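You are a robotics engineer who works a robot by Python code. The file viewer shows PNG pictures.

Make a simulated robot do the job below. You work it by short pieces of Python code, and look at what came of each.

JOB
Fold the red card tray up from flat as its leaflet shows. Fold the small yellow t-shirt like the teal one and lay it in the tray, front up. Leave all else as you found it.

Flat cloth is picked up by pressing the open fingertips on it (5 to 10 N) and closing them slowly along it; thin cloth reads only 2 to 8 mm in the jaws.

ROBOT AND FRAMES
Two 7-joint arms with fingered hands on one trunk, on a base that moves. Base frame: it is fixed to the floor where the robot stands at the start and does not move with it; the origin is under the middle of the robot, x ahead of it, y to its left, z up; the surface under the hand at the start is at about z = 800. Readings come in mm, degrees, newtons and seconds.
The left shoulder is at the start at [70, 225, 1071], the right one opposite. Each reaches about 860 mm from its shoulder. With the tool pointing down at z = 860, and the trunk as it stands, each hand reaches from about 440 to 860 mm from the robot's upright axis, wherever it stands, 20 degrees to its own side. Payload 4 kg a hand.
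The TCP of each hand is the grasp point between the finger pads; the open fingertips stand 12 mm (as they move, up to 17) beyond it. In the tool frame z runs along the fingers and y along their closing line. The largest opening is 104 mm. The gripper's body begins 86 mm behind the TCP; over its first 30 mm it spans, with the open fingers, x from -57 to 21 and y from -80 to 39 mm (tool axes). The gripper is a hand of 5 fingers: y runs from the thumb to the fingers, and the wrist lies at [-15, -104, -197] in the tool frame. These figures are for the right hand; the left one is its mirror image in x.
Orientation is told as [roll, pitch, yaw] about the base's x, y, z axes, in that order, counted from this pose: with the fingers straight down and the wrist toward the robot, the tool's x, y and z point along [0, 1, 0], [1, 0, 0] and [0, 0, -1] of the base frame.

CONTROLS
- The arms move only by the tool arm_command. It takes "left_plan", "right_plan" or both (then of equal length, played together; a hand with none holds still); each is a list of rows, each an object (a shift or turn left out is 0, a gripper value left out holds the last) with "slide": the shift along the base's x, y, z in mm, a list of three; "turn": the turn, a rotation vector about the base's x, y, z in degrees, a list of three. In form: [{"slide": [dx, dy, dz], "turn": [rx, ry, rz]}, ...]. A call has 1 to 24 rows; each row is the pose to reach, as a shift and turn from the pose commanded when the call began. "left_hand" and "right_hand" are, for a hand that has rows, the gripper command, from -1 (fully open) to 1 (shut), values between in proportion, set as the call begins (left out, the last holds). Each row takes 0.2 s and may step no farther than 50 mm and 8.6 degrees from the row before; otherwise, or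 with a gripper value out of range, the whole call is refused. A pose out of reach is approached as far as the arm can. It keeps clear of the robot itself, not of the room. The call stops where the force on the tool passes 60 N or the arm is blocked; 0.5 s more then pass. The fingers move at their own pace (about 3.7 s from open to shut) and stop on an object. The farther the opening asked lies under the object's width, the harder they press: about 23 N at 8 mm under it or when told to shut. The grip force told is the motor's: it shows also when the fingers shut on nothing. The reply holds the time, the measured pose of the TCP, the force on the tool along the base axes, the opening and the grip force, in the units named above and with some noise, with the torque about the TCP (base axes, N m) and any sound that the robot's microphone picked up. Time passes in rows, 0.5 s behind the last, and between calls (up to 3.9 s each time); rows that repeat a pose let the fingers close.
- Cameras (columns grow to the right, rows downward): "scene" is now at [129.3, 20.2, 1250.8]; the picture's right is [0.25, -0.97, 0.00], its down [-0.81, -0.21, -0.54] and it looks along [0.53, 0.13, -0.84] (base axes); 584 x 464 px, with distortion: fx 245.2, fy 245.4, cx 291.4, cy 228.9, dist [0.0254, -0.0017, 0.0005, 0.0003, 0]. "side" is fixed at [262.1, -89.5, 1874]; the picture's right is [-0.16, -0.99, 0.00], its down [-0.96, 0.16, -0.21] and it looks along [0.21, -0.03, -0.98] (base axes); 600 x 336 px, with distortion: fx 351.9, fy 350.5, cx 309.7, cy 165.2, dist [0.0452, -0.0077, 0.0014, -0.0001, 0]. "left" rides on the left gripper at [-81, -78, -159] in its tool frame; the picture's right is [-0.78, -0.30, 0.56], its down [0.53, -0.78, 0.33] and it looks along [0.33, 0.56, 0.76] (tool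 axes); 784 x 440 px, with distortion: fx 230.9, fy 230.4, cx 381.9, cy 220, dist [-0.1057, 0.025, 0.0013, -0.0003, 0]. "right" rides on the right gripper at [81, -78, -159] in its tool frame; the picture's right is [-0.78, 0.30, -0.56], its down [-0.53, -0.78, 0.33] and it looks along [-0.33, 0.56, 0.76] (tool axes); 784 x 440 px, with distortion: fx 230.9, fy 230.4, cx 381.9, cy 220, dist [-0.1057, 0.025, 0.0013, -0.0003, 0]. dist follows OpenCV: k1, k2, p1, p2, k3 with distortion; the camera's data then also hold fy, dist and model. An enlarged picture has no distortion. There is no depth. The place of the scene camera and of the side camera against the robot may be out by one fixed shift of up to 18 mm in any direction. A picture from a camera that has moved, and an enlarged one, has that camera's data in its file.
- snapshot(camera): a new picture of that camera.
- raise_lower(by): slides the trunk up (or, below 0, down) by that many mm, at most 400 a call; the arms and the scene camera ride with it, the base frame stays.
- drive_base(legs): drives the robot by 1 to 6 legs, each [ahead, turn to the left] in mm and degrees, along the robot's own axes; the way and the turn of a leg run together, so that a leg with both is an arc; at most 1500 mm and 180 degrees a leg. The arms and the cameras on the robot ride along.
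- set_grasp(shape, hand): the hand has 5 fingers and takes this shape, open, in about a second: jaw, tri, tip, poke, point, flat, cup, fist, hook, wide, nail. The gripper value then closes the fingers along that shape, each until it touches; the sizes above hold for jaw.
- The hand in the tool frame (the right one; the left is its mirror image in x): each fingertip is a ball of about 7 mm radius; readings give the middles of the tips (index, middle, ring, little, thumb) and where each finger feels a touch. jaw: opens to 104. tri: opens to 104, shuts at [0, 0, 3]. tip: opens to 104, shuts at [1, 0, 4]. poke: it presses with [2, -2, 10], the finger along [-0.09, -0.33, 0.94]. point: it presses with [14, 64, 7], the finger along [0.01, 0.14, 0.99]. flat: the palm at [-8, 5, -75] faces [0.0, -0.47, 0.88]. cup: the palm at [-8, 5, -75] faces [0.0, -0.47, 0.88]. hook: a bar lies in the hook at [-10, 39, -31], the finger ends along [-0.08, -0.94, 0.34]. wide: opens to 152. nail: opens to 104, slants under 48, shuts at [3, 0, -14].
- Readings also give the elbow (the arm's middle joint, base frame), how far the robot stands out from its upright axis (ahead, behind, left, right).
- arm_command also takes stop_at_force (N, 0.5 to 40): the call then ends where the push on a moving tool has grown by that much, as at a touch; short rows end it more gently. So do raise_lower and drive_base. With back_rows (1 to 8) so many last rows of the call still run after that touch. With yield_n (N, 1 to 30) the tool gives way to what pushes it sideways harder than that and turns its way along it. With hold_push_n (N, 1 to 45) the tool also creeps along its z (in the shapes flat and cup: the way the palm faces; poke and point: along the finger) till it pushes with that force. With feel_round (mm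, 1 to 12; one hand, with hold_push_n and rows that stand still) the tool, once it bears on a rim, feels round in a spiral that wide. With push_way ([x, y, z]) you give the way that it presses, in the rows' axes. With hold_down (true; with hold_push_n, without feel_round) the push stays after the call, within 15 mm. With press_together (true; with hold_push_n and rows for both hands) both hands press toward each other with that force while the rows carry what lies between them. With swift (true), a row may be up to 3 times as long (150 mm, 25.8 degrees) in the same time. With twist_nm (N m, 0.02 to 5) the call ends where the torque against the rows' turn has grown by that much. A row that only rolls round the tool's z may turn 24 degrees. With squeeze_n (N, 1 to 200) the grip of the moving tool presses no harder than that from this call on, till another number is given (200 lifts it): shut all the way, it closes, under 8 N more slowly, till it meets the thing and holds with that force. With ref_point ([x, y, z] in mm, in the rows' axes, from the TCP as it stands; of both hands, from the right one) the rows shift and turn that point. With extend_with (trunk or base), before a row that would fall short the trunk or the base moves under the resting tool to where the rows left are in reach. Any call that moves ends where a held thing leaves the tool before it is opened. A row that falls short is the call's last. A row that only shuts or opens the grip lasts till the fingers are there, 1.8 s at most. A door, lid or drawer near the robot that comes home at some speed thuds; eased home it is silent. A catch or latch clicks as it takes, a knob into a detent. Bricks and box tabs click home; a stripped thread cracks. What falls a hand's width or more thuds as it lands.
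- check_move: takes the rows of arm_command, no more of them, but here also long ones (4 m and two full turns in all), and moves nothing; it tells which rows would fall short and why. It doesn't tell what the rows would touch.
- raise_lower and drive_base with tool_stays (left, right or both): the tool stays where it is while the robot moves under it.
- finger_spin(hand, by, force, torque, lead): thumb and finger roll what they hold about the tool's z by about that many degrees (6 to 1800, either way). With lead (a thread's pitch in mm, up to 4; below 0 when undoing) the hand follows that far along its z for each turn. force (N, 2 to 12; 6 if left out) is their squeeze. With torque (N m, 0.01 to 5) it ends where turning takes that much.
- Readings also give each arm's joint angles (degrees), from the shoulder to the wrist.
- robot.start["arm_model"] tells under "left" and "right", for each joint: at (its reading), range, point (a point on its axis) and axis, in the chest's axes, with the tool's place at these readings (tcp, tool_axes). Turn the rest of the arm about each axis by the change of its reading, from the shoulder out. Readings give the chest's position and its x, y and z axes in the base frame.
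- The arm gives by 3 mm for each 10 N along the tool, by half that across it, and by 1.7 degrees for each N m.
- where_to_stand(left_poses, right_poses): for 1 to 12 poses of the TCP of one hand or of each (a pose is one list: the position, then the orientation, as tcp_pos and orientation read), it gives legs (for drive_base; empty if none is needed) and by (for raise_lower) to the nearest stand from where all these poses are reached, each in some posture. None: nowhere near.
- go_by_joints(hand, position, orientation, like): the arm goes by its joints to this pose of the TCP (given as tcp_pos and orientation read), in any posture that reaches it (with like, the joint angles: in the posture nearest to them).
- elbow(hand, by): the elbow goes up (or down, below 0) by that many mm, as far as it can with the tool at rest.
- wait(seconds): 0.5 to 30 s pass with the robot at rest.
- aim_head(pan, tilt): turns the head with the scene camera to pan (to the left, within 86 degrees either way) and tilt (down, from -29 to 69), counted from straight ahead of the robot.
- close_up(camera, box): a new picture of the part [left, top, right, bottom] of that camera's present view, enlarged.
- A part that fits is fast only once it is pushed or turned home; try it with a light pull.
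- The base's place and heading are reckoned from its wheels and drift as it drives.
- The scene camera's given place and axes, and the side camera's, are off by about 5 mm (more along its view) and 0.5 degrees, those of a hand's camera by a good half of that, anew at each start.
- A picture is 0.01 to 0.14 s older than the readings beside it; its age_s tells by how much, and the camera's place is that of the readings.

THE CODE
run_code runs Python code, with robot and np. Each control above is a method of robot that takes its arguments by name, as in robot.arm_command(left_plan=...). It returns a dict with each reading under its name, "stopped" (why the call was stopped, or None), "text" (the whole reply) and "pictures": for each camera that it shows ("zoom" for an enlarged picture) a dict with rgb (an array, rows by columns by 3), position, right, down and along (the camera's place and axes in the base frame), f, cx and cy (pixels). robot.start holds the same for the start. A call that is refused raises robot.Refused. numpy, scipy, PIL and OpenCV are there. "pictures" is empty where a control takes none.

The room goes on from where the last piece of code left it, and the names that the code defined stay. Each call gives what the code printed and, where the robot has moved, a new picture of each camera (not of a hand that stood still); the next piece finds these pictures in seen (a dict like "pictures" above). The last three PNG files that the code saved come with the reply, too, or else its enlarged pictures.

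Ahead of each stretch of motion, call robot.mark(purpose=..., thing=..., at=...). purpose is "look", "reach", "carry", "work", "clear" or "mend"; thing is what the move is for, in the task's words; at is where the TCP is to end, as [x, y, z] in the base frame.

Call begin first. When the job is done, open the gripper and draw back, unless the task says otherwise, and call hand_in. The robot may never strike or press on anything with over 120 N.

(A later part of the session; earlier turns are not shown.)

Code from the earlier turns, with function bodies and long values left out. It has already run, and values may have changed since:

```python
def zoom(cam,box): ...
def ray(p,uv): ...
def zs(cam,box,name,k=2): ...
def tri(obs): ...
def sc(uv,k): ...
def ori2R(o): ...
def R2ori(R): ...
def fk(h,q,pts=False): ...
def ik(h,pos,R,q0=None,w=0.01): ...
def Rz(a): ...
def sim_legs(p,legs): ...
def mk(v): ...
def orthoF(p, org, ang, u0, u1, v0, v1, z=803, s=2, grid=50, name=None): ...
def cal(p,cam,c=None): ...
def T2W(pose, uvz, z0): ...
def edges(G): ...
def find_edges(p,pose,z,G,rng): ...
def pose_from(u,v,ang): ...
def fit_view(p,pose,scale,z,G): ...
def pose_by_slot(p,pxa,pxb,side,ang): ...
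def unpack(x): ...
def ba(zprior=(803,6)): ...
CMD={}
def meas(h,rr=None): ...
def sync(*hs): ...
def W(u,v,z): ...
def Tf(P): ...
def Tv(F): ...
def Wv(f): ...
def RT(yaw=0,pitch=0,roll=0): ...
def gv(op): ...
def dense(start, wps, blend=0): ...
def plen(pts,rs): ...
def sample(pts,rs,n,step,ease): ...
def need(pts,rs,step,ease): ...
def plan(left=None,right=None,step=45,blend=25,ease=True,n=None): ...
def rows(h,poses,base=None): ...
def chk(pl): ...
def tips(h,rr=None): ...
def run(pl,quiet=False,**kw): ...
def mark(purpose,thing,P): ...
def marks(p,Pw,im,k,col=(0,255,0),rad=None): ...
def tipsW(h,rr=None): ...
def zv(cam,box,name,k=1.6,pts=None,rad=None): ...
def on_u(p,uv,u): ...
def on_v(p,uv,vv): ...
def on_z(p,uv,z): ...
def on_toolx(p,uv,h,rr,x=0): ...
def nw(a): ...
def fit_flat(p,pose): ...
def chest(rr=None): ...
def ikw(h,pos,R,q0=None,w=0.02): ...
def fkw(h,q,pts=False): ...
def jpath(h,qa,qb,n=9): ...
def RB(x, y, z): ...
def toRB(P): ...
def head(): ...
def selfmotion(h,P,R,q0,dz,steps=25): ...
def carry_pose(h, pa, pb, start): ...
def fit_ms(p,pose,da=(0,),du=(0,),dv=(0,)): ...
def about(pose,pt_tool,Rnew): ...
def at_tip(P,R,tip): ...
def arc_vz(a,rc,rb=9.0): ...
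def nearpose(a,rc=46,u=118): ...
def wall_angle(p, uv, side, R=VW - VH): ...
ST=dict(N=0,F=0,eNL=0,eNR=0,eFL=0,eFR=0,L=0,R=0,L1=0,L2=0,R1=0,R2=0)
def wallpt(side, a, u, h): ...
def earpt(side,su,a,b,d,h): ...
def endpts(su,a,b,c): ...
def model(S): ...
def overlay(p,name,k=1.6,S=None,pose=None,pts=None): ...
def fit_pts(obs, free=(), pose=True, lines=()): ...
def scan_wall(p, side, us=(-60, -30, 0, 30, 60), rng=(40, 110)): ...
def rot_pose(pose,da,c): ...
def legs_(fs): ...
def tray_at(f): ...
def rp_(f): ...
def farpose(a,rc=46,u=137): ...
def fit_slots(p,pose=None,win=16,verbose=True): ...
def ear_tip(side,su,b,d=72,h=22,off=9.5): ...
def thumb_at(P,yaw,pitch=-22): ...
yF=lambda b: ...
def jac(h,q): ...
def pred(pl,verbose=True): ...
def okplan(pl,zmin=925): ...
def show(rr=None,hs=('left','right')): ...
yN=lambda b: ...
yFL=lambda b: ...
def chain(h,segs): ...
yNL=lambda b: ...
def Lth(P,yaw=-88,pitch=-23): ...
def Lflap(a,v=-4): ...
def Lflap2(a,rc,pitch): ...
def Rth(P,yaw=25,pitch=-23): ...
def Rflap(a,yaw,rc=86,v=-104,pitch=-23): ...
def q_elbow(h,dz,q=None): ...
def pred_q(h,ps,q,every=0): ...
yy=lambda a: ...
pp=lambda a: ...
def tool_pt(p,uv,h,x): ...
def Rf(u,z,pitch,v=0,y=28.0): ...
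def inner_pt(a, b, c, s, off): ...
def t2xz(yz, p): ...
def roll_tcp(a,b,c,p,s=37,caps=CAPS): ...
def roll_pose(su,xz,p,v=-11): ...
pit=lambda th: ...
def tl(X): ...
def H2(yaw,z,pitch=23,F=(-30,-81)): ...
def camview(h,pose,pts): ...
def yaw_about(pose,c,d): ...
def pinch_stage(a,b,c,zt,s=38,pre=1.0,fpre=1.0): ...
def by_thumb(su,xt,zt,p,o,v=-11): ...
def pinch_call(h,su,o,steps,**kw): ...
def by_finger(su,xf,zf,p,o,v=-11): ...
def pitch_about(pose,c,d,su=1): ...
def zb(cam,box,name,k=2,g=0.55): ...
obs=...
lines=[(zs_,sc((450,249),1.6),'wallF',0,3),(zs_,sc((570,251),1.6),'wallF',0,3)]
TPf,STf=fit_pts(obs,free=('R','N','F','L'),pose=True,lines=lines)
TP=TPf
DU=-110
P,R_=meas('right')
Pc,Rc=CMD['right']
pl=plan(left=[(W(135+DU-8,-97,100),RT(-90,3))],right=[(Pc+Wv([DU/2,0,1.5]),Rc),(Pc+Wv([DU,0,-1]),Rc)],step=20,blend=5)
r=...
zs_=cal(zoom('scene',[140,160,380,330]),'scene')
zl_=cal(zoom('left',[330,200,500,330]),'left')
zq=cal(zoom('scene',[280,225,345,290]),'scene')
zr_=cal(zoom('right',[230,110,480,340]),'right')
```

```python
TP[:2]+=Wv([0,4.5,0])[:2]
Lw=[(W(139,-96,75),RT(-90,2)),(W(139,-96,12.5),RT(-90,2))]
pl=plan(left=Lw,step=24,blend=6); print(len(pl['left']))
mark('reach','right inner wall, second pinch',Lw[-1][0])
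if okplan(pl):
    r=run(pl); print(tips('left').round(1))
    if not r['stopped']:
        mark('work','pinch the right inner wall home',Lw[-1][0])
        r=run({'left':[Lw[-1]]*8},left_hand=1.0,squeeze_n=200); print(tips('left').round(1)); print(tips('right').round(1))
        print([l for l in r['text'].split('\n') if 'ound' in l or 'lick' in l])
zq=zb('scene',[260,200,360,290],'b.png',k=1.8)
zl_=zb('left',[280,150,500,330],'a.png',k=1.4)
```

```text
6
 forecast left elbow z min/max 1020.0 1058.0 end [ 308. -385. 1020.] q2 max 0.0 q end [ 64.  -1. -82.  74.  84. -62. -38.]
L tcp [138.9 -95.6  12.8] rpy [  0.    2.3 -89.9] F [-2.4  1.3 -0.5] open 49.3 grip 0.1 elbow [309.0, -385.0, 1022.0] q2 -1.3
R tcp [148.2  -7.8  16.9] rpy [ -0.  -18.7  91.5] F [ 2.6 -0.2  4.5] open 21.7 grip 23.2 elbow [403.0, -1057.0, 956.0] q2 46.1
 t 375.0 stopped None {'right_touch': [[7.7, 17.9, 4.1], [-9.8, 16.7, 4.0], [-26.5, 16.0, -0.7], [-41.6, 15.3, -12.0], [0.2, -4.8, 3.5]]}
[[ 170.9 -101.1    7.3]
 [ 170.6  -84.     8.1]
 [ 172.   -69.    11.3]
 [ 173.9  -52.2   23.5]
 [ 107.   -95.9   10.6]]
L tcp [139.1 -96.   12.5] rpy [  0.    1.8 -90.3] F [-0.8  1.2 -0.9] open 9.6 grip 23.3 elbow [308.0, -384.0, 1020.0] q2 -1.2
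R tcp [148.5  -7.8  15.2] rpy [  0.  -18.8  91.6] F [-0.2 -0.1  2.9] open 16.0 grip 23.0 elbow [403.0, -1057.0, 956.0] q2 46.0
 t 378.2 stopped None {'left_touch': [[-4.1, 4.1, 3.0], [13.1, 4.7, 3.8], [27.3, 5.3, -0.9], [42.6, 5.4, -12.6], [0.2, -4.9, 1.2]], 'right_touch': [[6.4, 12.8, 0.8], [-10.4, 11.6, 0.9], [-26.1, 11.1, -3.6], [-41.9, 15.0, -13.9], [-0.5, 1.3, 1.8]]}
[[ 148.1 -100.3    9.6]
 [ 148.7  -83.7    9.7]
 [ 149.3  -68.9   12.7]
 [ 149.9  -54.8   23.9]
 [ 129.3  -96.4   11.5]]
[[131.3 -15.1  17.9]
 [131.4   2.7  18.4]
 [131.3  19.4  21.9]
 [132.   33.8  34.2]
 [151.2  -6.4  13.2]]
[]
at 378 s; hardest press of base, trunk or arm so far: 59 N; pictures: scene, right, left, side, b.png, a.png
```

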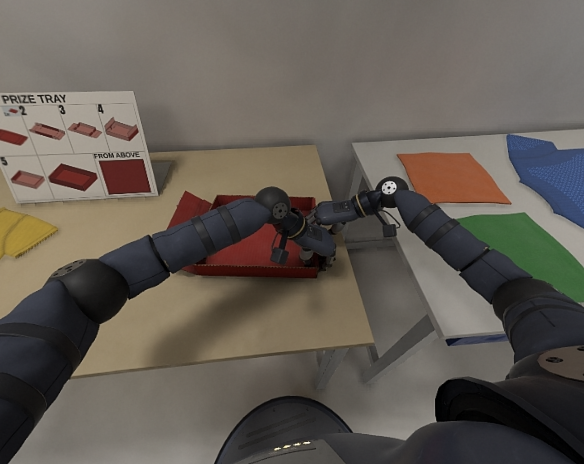

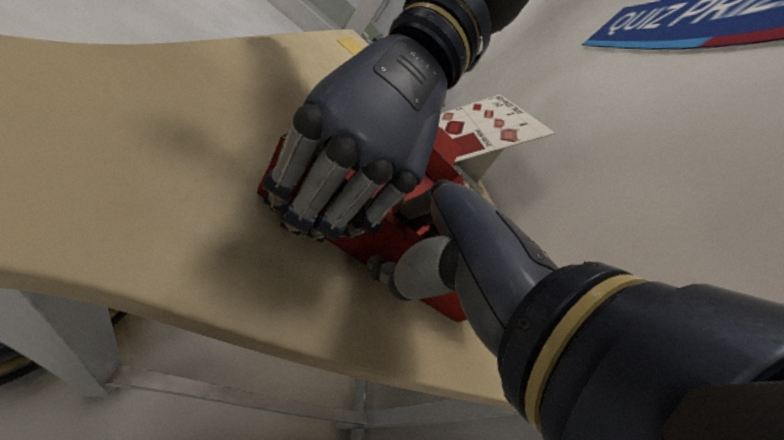

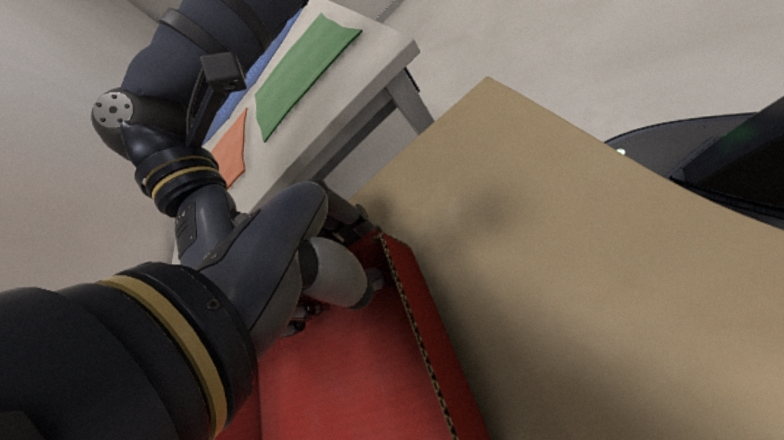

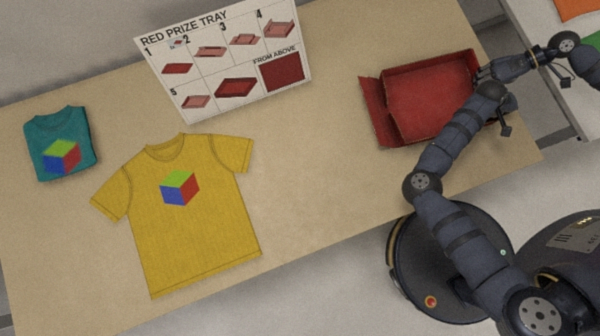

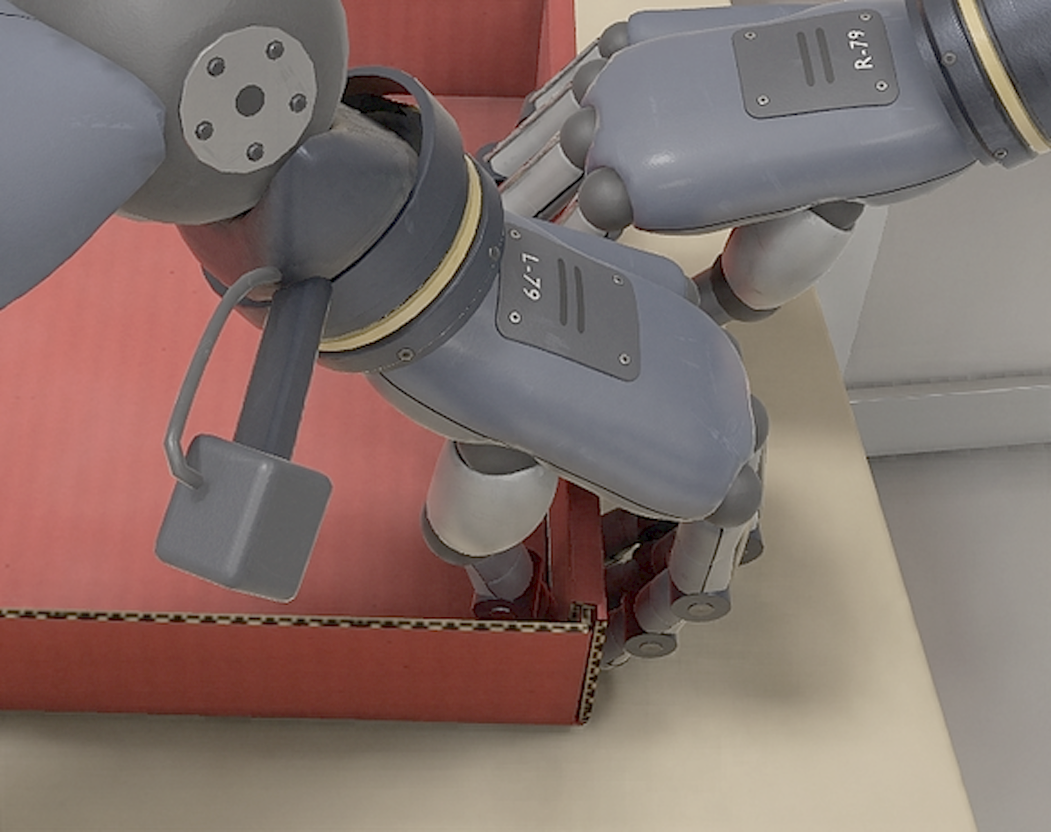

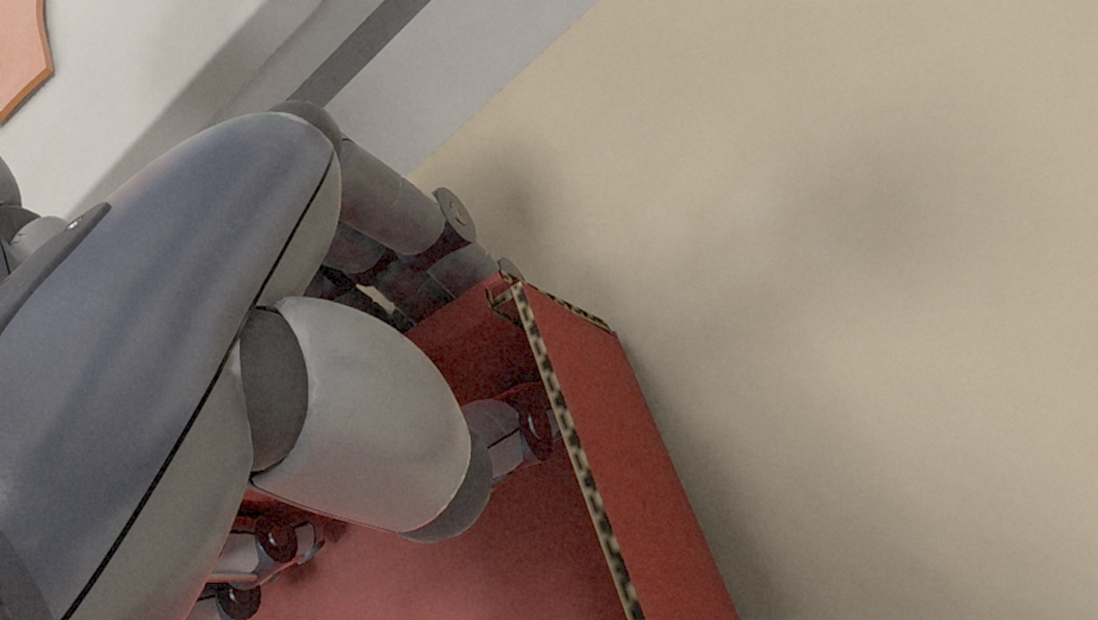

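```python
print(r['text'])
zq=zb('scene',[285,192,330,232],'b.png',k=2)
zd=zb('side',[455,35,505,95],'c.png',k=2.5)
```

```text
time_s: 378.2
left_tcp_pos: [519.1, -708.3, 814.8]
left_orientation: [0.0, 1.8, -83.3]
left_force: [1.1, 0.9, -0.9]
left_mean force: [1.48, 1.52, -0.64]
left_wrist_torque: [-0.28, 0.05, -0.17]
left_opening: 9.6
left_gripper_force: 23.3
left_shape: jaw
left_fingertips: [[-4.3, 9.2, 2.6], [12.4, 9.7, 2.5], [27.2, 10.1, -0.5], [41.3, 10.3, -11.7], [-0.4, -9.7, 1.3]]
left_touch: [[-4.1, 4.1, 3.0], [13.1, 4.7, 3.8], [27.3, 5.3, -0.9], [42.6, 5.4, -12.6], [0.2, -4.9, 1.2]]
left_joint angles: [64.2, -1.2, -81.7, 74.1, 84.0, -62.0, -38.8]
left_elbow: [308.0, -384.0, 1020.0]
right_tcp_pos: [607.8, -706.9, 817.5]
right_orientation: [0.0, -18.8, 98.6]
right_force: [-0.1, 0.2, 2.9]
right_mean force: [-0.18, -1.34, 3.51]
right_wrist_torque: [0.09, -0.23, 0.15]
right_opening: 16.0
right_gripper_force: 23.0
right_shape: jaw
right_fingertips: [[6.8, 17.3, 3.0], [-11.0, 16.9, 2.4], [-27.7, 17.7, -1.0], [-42.0, 20.6, -13.1], [-1.3, -3.3, 1.0]]
right_touch: [[6.4, 12.8, 0.8], [-10.4, 11.6, 0.9], [-26.1, 11.1, -3.6], [-41.9, 15.0, -13.9], [-0.5, 1.3, 1.8]]
right_joint angles: [25.3, 46.0, -26.3, 89.4, 100.2, -67.0, -66.1]
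right_elbow: [403.0, -1057.0, 956.0]
left joints allow a turn about the tool's z of: [40.0, -110.0]
trunk travel left (down, up): [-656.0, 284.0]
robot x, y, heading: [50.7, -713.5, 23.4]
stands out: [580.0, 270.0, 310.0, 530.0]
chest position: [49.9, -712.8, 1160.9]
chest axes: [[0.9172, 0.3984, -0.0001], [-0.3984, 0.9172, 0.0001], [0.0001, 0.0, 1.0]]
head pan, tilt: [-16.0, 50.0]
hardest press of base, trunk or arm so far: 59 N
stops so far: 1
at 378 s; hardest press of base, trunk or arm so far: 59 N; pictures: b.png, c.png
```

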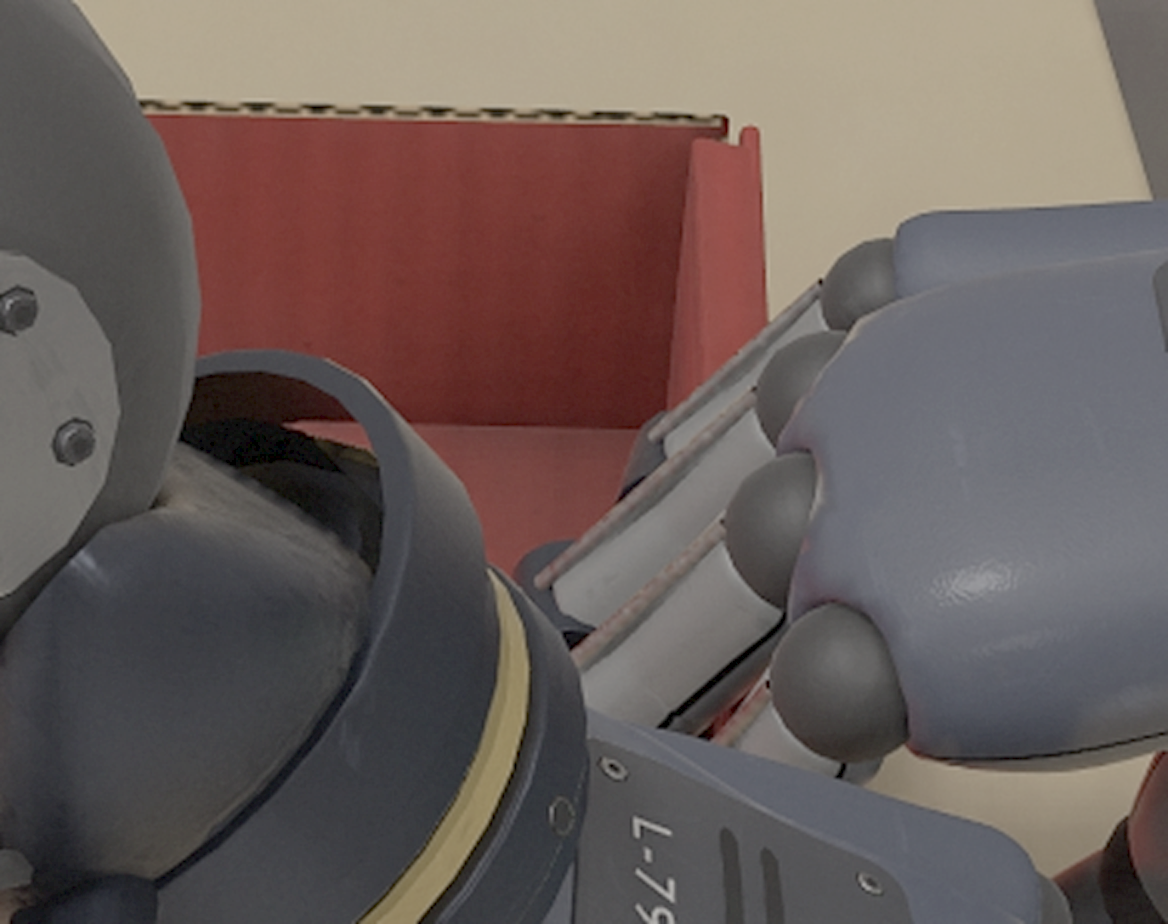

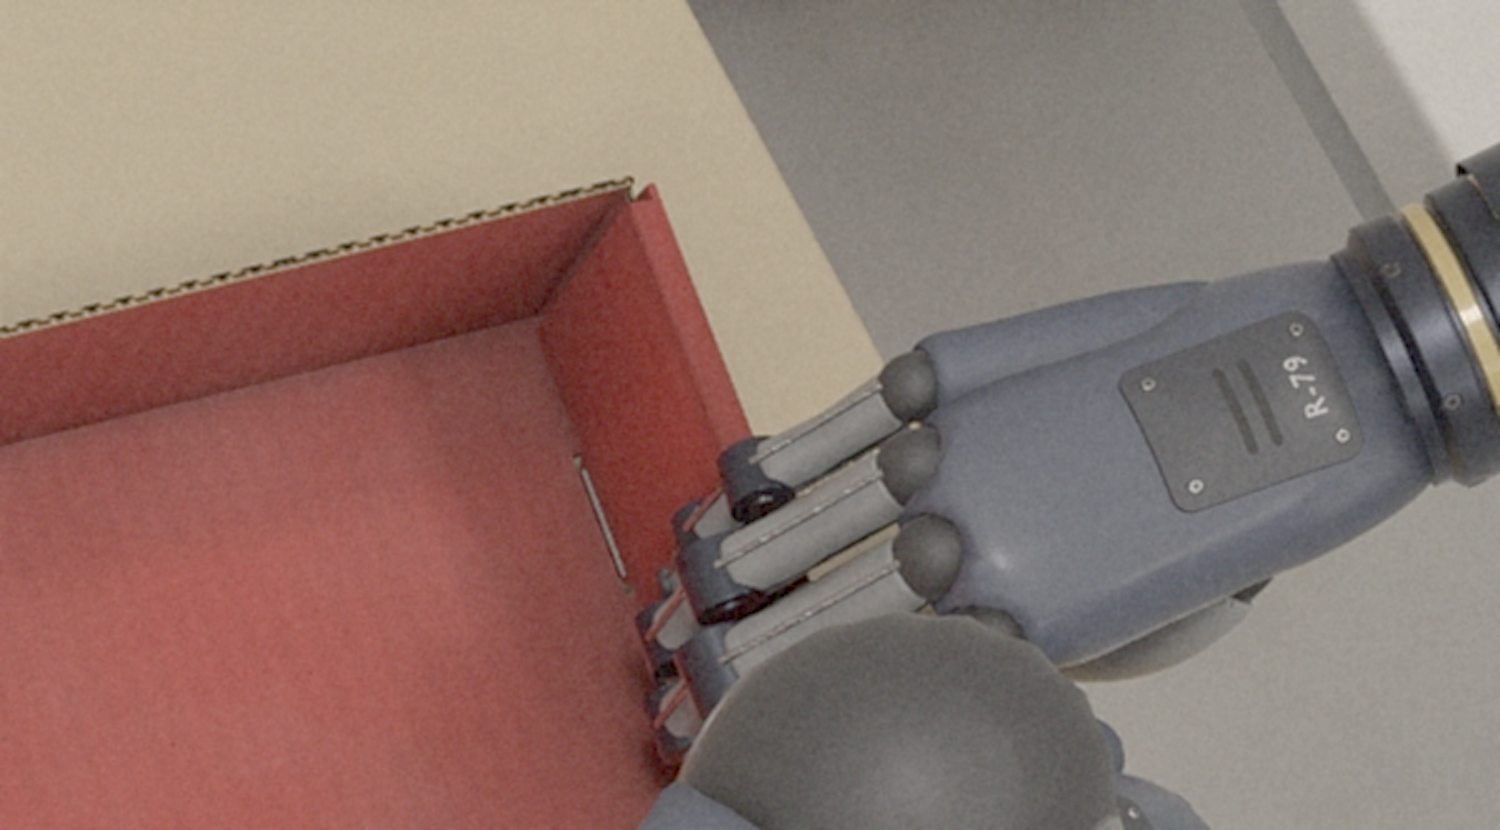

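```python
def heard(rr): return [l for l in rr['text'].split('\n') if any(w in l.lower() for w in ('sound','click','heard','micro','thud'))]
cur=CMD['right']; thw=tipsW('right')[4]; curL=CMD['left']; fw=tipsW('left')[1]
psR=[pitch_about(cur,thw,d) for d in (4,8,12,16,19,19)]
psL=[pitch_about(curL,fw,d) for d in (1.5,3,4.5,6,7,7)]
print(R2ori(Rz(-TP[2])@psR[-1][1]).round(),R2ori(Rz(-TP[2])@psL[-1][1]).round())
mark('work','press the right tabs down into their slots',psR[-1][0])
if okplan({'left':psL,'right':psR},900): r=run({'left':psL,'right':psR}); print(heard(r))
print(tips('left').round(1)[[1,4]]); print(tips('right').round(1)[[1,4]])
zd=zb('side',[455,35,505,95],'c.png',k=2.5)
```

```text
[ 1. -0. 92.] [  0.  -5. -90.]
 forecast left elbow z min/max 1003.0 1017.0 end [ 294. -371. 1003.] q2 max 2.0 q end [ 61.   2. -79.  75.  87. -59. -44.]
 forecast right elbow z min/max 960.0 976.0 end [  436. -1037.   976.] q2 max 46.0 q end [ 36.  45. -38.  94.  83. -74. -48.]
L tcp [138.1 -96.2  12.2] rpy [ -0.2  -4.6 -90.5] F [-0.3  1.7 -1.1] open 7.0 grip 23.3 elbow [296.0, -373.0, 1004.0] q2 1.4
R tcp [147.5  -7.7  15.6] rpy [ 0.2 -0.4 91.5] F [-1.2 -0.4  6.8] open 14.3 grip 23.1 elbow [435.0, -1039.0, 976.0] q2 45.6
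 t 379.7 stopped None {'left_touch': [[-5.1, 3.8, 2.8], [10.6, 4.0, 4.2], [27.2, 5.6, -0.7], [43.3, 5.6, -11.8], [-0.9, -7.3, 4.4]], 'right_touch': [[5.6, 12.4, 2.8], [-10.0, 11.2, 2.4], [-26.5, 9.9, -1.8], None, [0.2, 1.8, 1.0]]}
[]
[[147.4 -85.    9. ]
 [128.7 -95.8  10.1]]
[[131.3   2.8  13.4]
 [151.1  -8.   14.8]]
at 380 s; hardest press of base, trunk or arm so far: 59 N; pictures: scene, right, left, side, c.png
```

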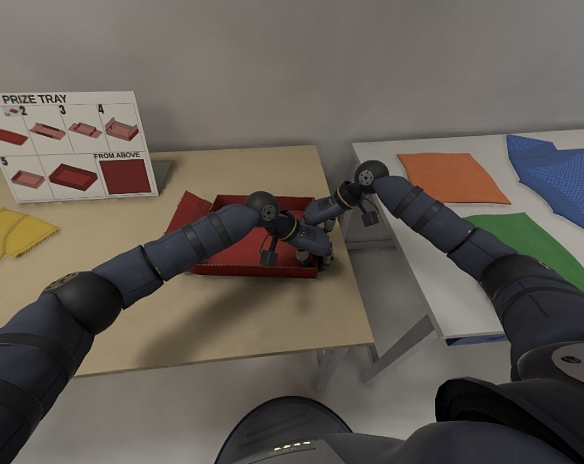

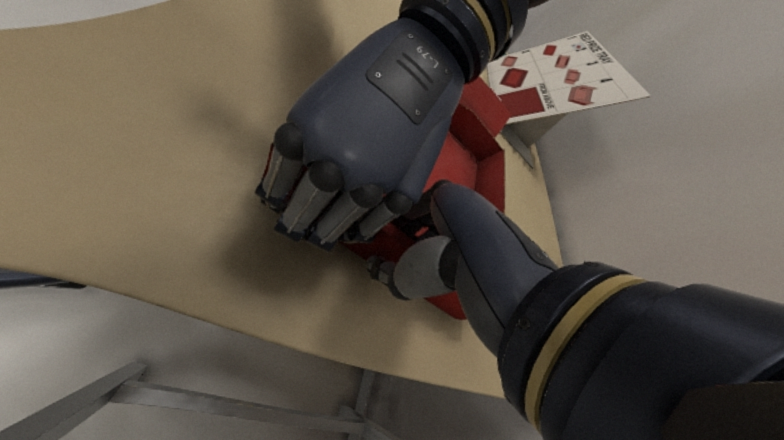

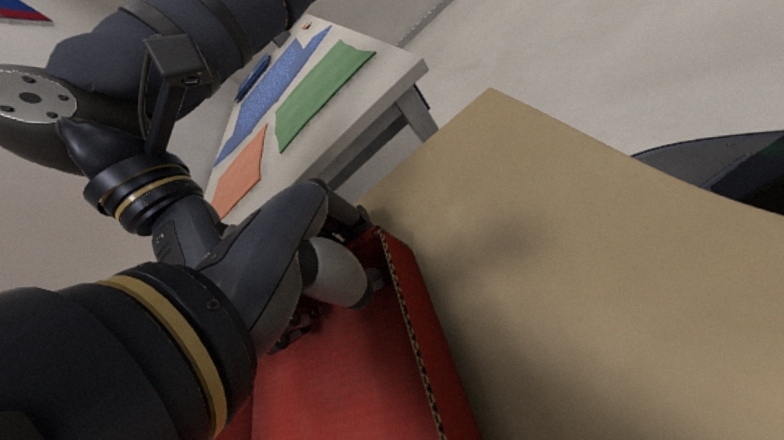

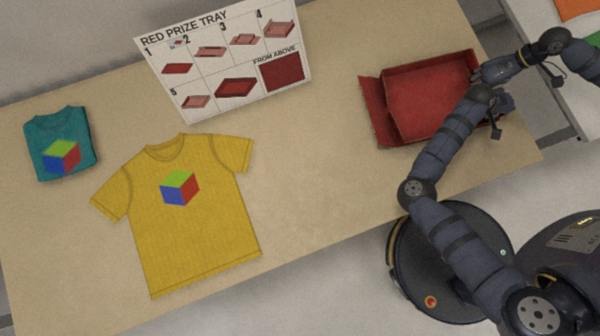

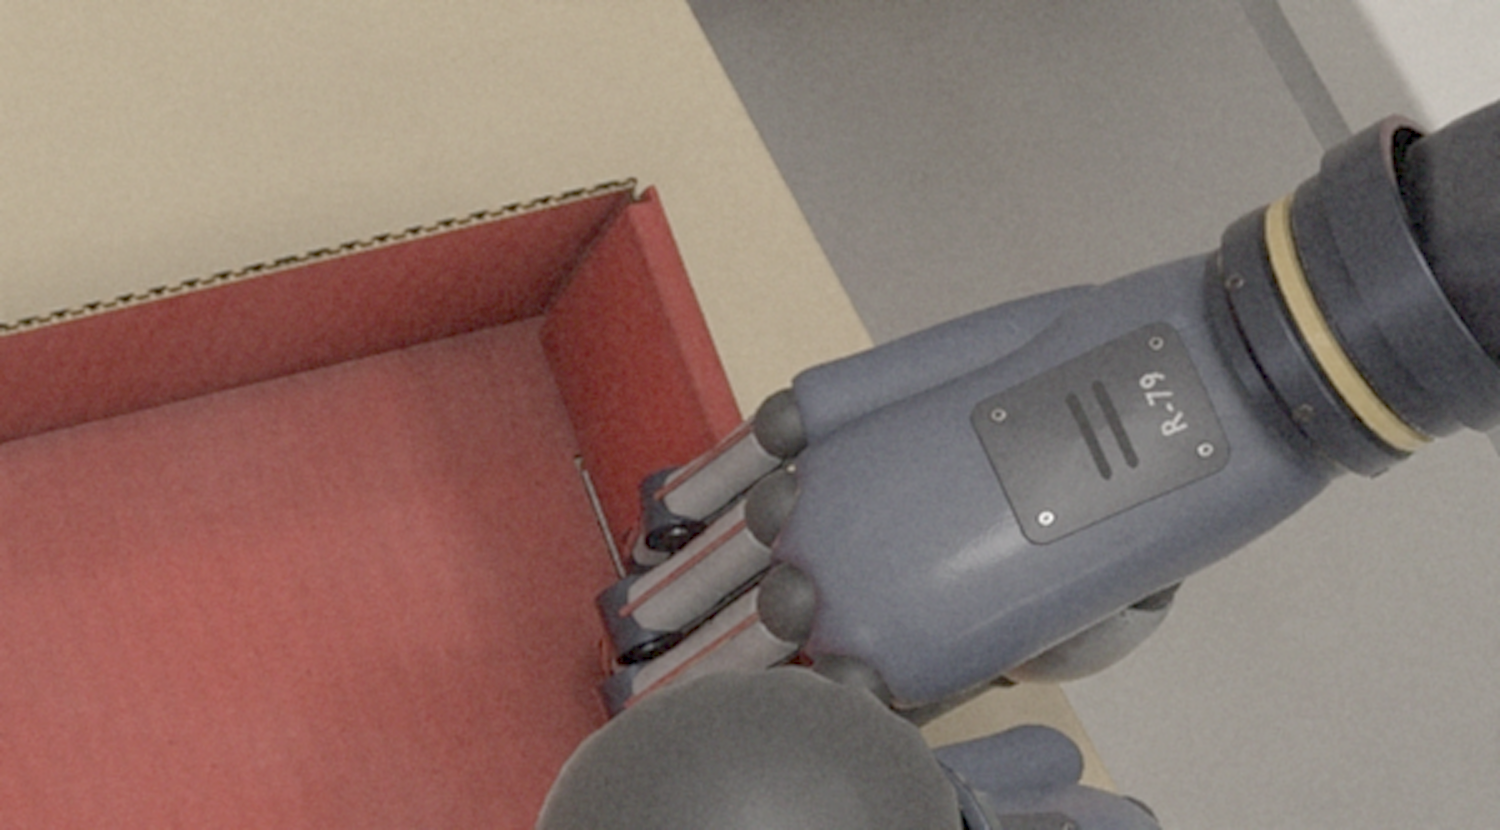

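```python
r=run({'left':[CMD['left']]*4,'right':[CMD['right']]*4},left_hand=gv(12),right_hand=gv(26)); print(heard(r))
print(tips('left').round(1)[[1,4]]); print(tips('right').round(1)[[1,4]])
zd=zb('side',[455,35,505,95],'c.png',k=2.5)
zq=zb('scene',[260,190,360,290],'b.png',k=1.8)
```

```text
L tcp [138.5 -95.8  13.5] rpy [  0.   -4.9 -90.2] F [0.2 0.1 3.4] open 10.7 grip 0.7 elbow [295.0, -372.0, 1004.0] q2 1.7
R tcp [147.3 -10.   17.2] rpy [ 0.4  0.1 91.5] F [ 1.  -0.  -0.6] open 26.9 grip 0.1 elbow [435.0, -1039.0, 977.0] q2 45.7
 t 383.6 stopped None {'left_touch': [None, [11.1, 3.9, 3.7], [27.6, 4.1, 0.4], None, [-2.6, -12.2, 8.6]], 'heard': 'click, click'}
['heard: click, click']
[[149.2 -84.3  10.4]
 [126.3 -95.6   9.2]]
[[126.8   0.9  13.5]
 [168.4  -9.9  14.2]]
at 384 s; hardest press of base, trunk or arm so far: 59 N; pictures: scene, right, left, side, c.png, b.png
```

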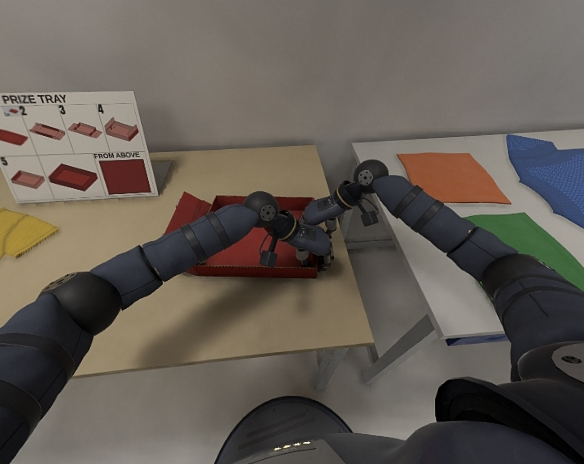

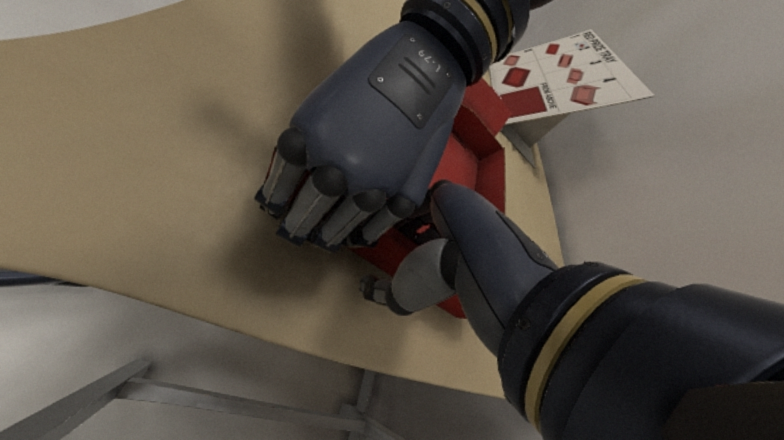

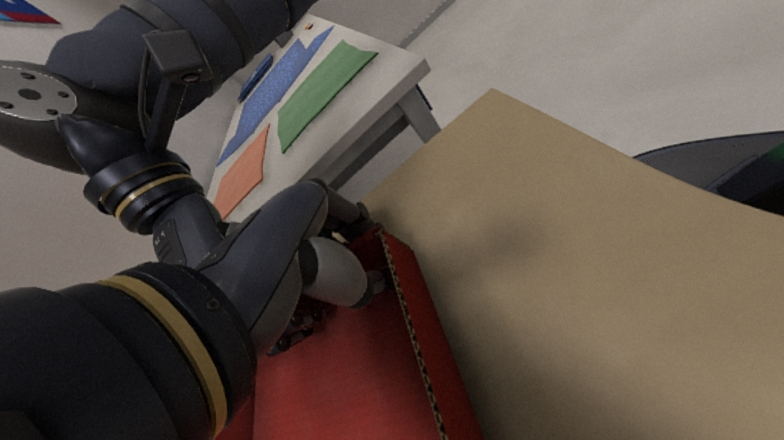

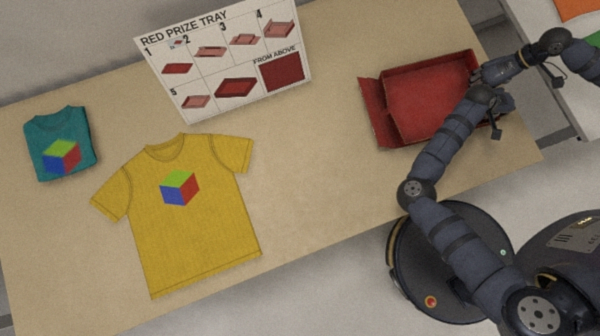

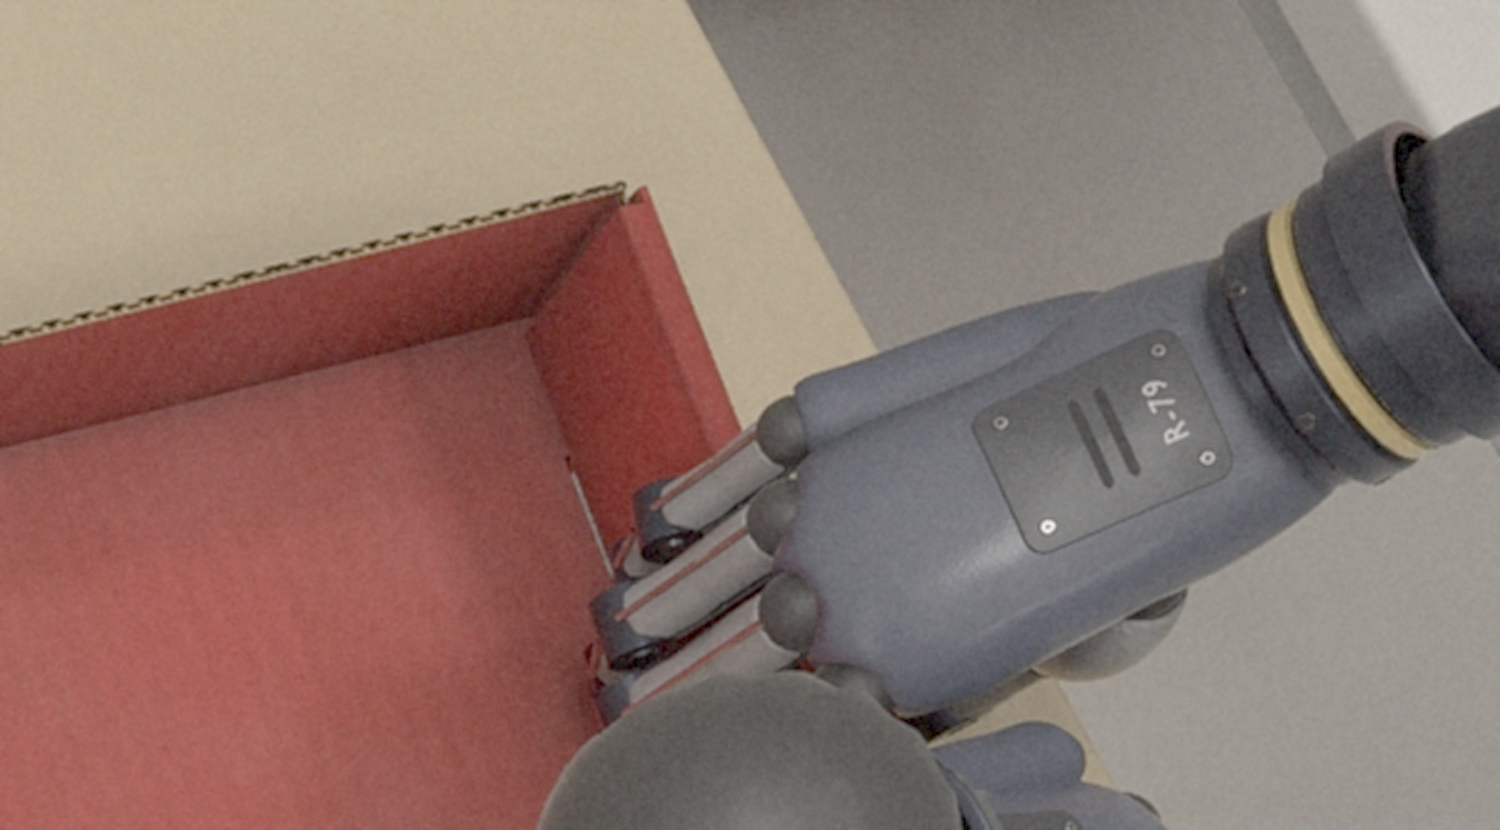

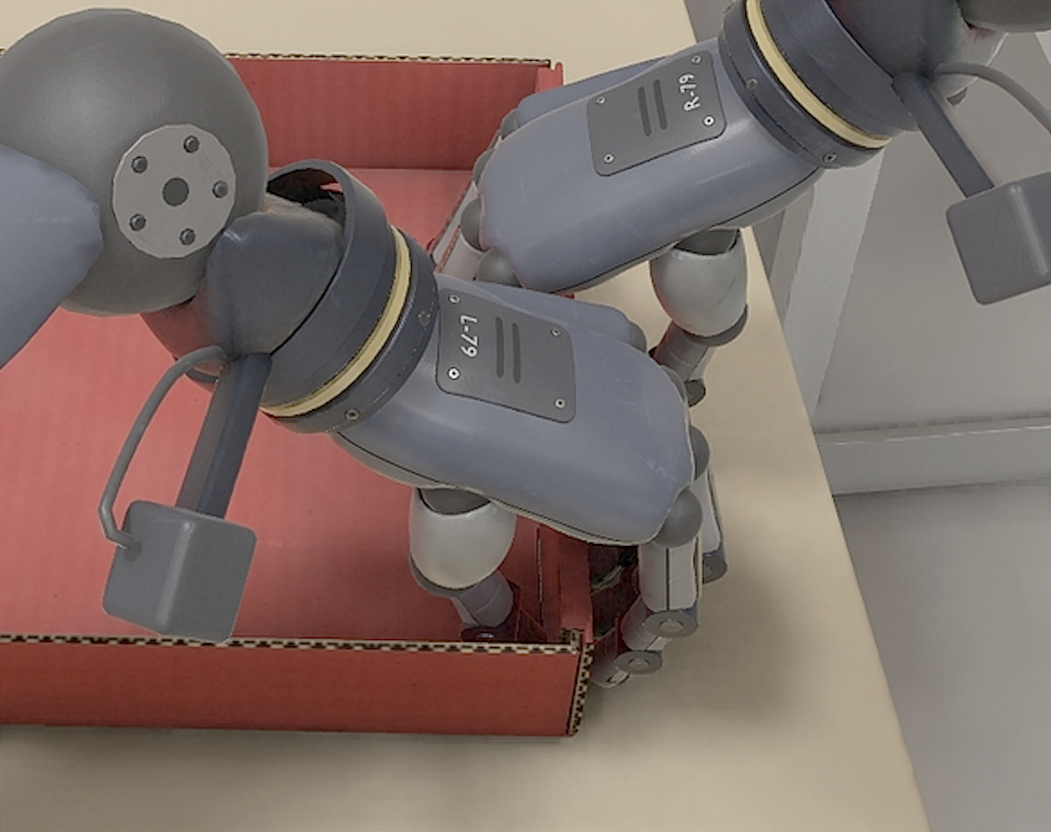

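```python
P,R_=CMD['left']
pl=chain('left',[([(P+[0,0,8],R_)],dict(n=2)),([(P+[0,0,72],R_),(W(95,-88,108),RT(-90,-8)),(W(30,-70,112),RT(-90,-12))],dict(step=36,blend=15))])
mark('clear','right end wall of the tray',pl['left'][-1][0])
if okplan(pl): r=run(pl,left_hand=gv(42)); print(heard(r))
zl_=zb('left',[280,110,480,300],'a.png',k=1.5)
zq=zb('scene',[280,200,340,285],'b.png',k=2)
```

```text
forecast left elbow z min/max 1005.0 1039.0 end [ 267. -295. 1033.] q2 max 16.0 q end [ 65.  16. -66.  81. 101. -69. -52.]
L tcp [ 29.6 -69.2 112.1] rpy [  0.2 -12.1 -90. ] F [-0.5 -1.5 -0.2] open 42.1 grip 0.0 elbow [267.0, -295.0, 1031.0] q2 15.8
R tcp [147.5  -9.3  17.2] rpy [ 0.7  0.1 91.5] F [ 0.6  0.  -0.8] open 26.9 grip 0.0 elbow [436.0, -1038.0, 977.0] q2 45.6
 t 385.9 stopped None {}
[]
at 386 s; hardest press of base, trunk or arm so far: 59 N; pictures: scene, left, side, a.png, b.png
```

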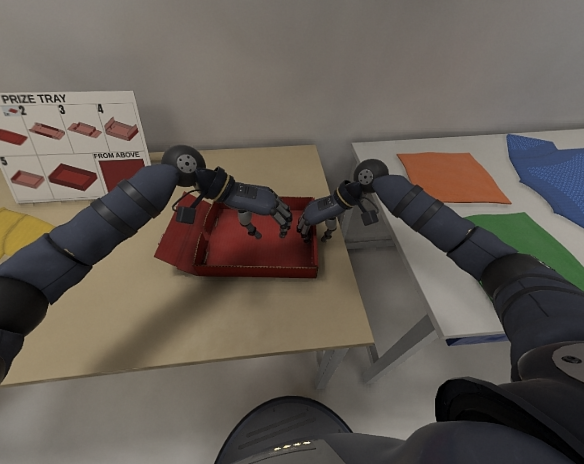

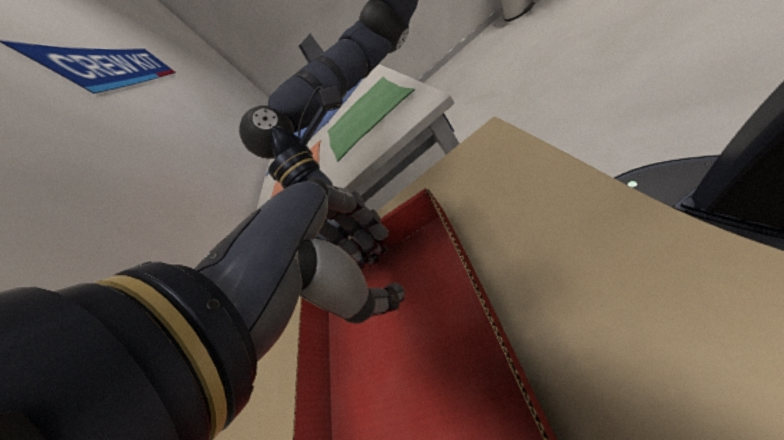

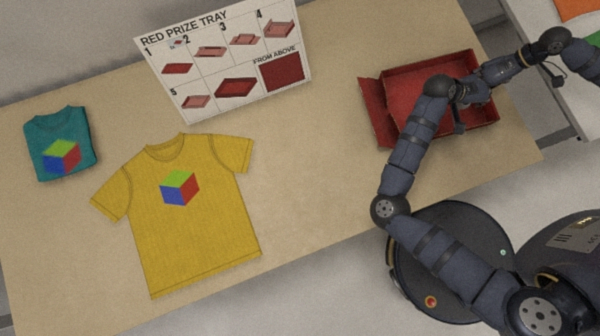

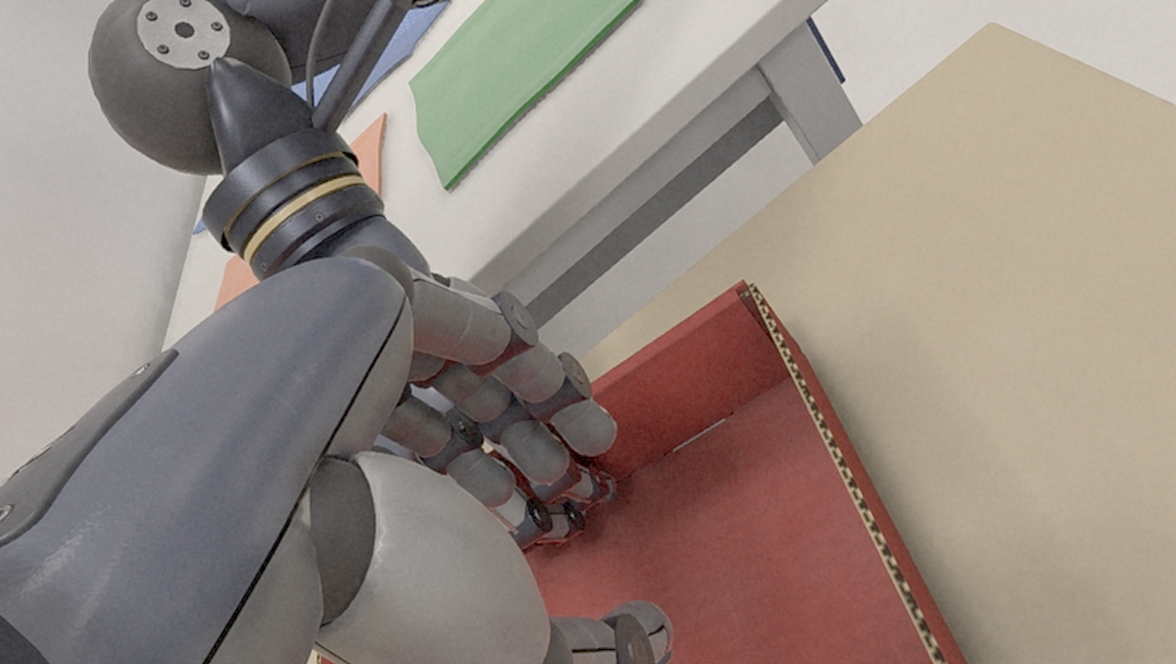

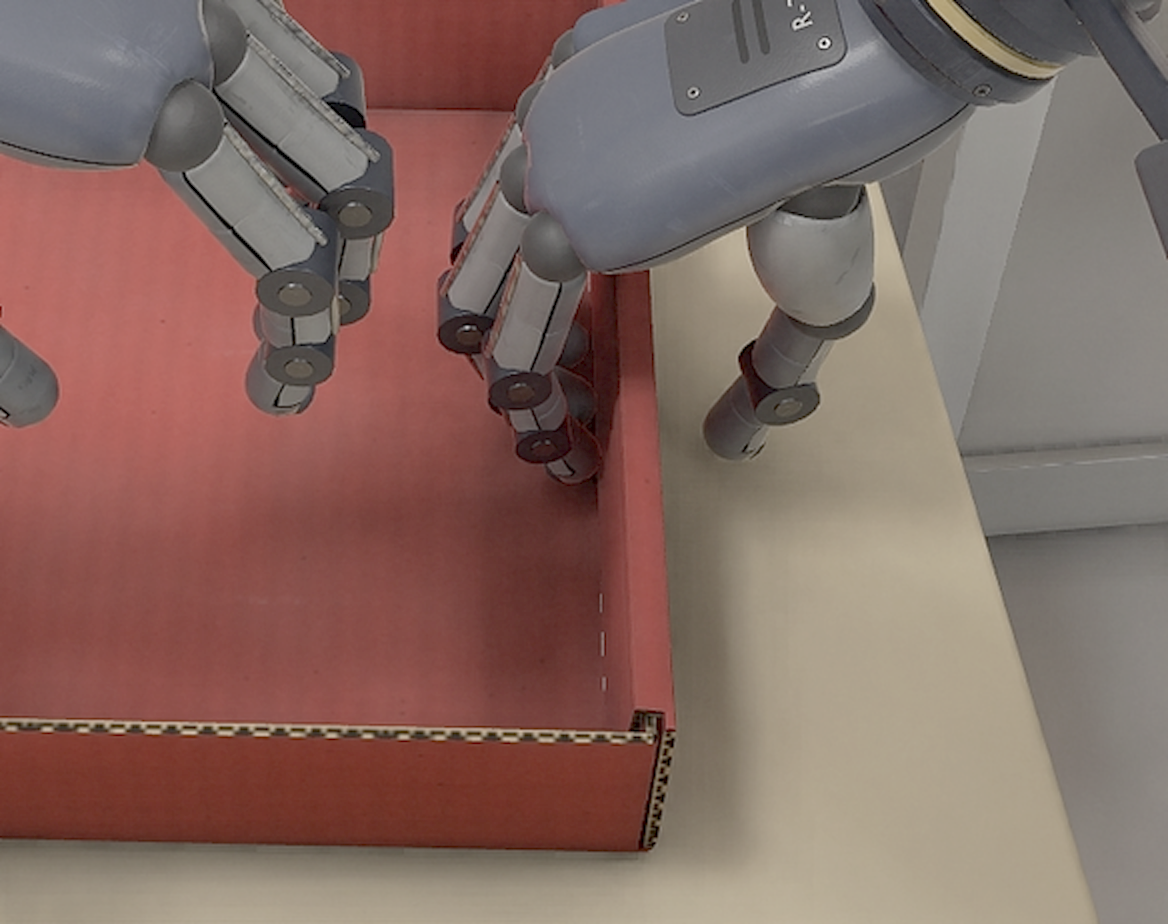

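```python
ST.update(R=90,R1=95,R2=85,N=87,F=86,eNL=88,eFL=86)
zs_=cal(zoom('scene',[140,160,380,330]),'scene'); TP2=fit_slots(zs_); overlay(zs_,'b.png',k=1.6,pose=TP2)
print(on_z(zq,sc((651,851),2),-2).round(1),on_z(zq,sc((674,730),2),53.5).round(1),on_z(zq,sc((634,712),2),53).round(1),on_z(zq,sc((650,280),2),53.5).round(1),on_z(zq,sc((618,280),2),53).round(1),on_z(zq,sc((2,839),2),-2).round(1))
zl2=zb('left',[385,205,420,235],'a.png',k=2)
```

```text
slots 2 shift [-4.5  1.3] -0.79 res 0.1
[ 143.5 -119.3   -2. ] [ 144.  -121.1   53.5] [ 135.7 -116.3   53. ] [145.8   7.6  53.5] [138.    7.9  53. ] [  -6.8 -118.    -2. ]
at 386 s; hardest press of base, trunk or arm so far: 59 N; pictures: b.png, a.png
```

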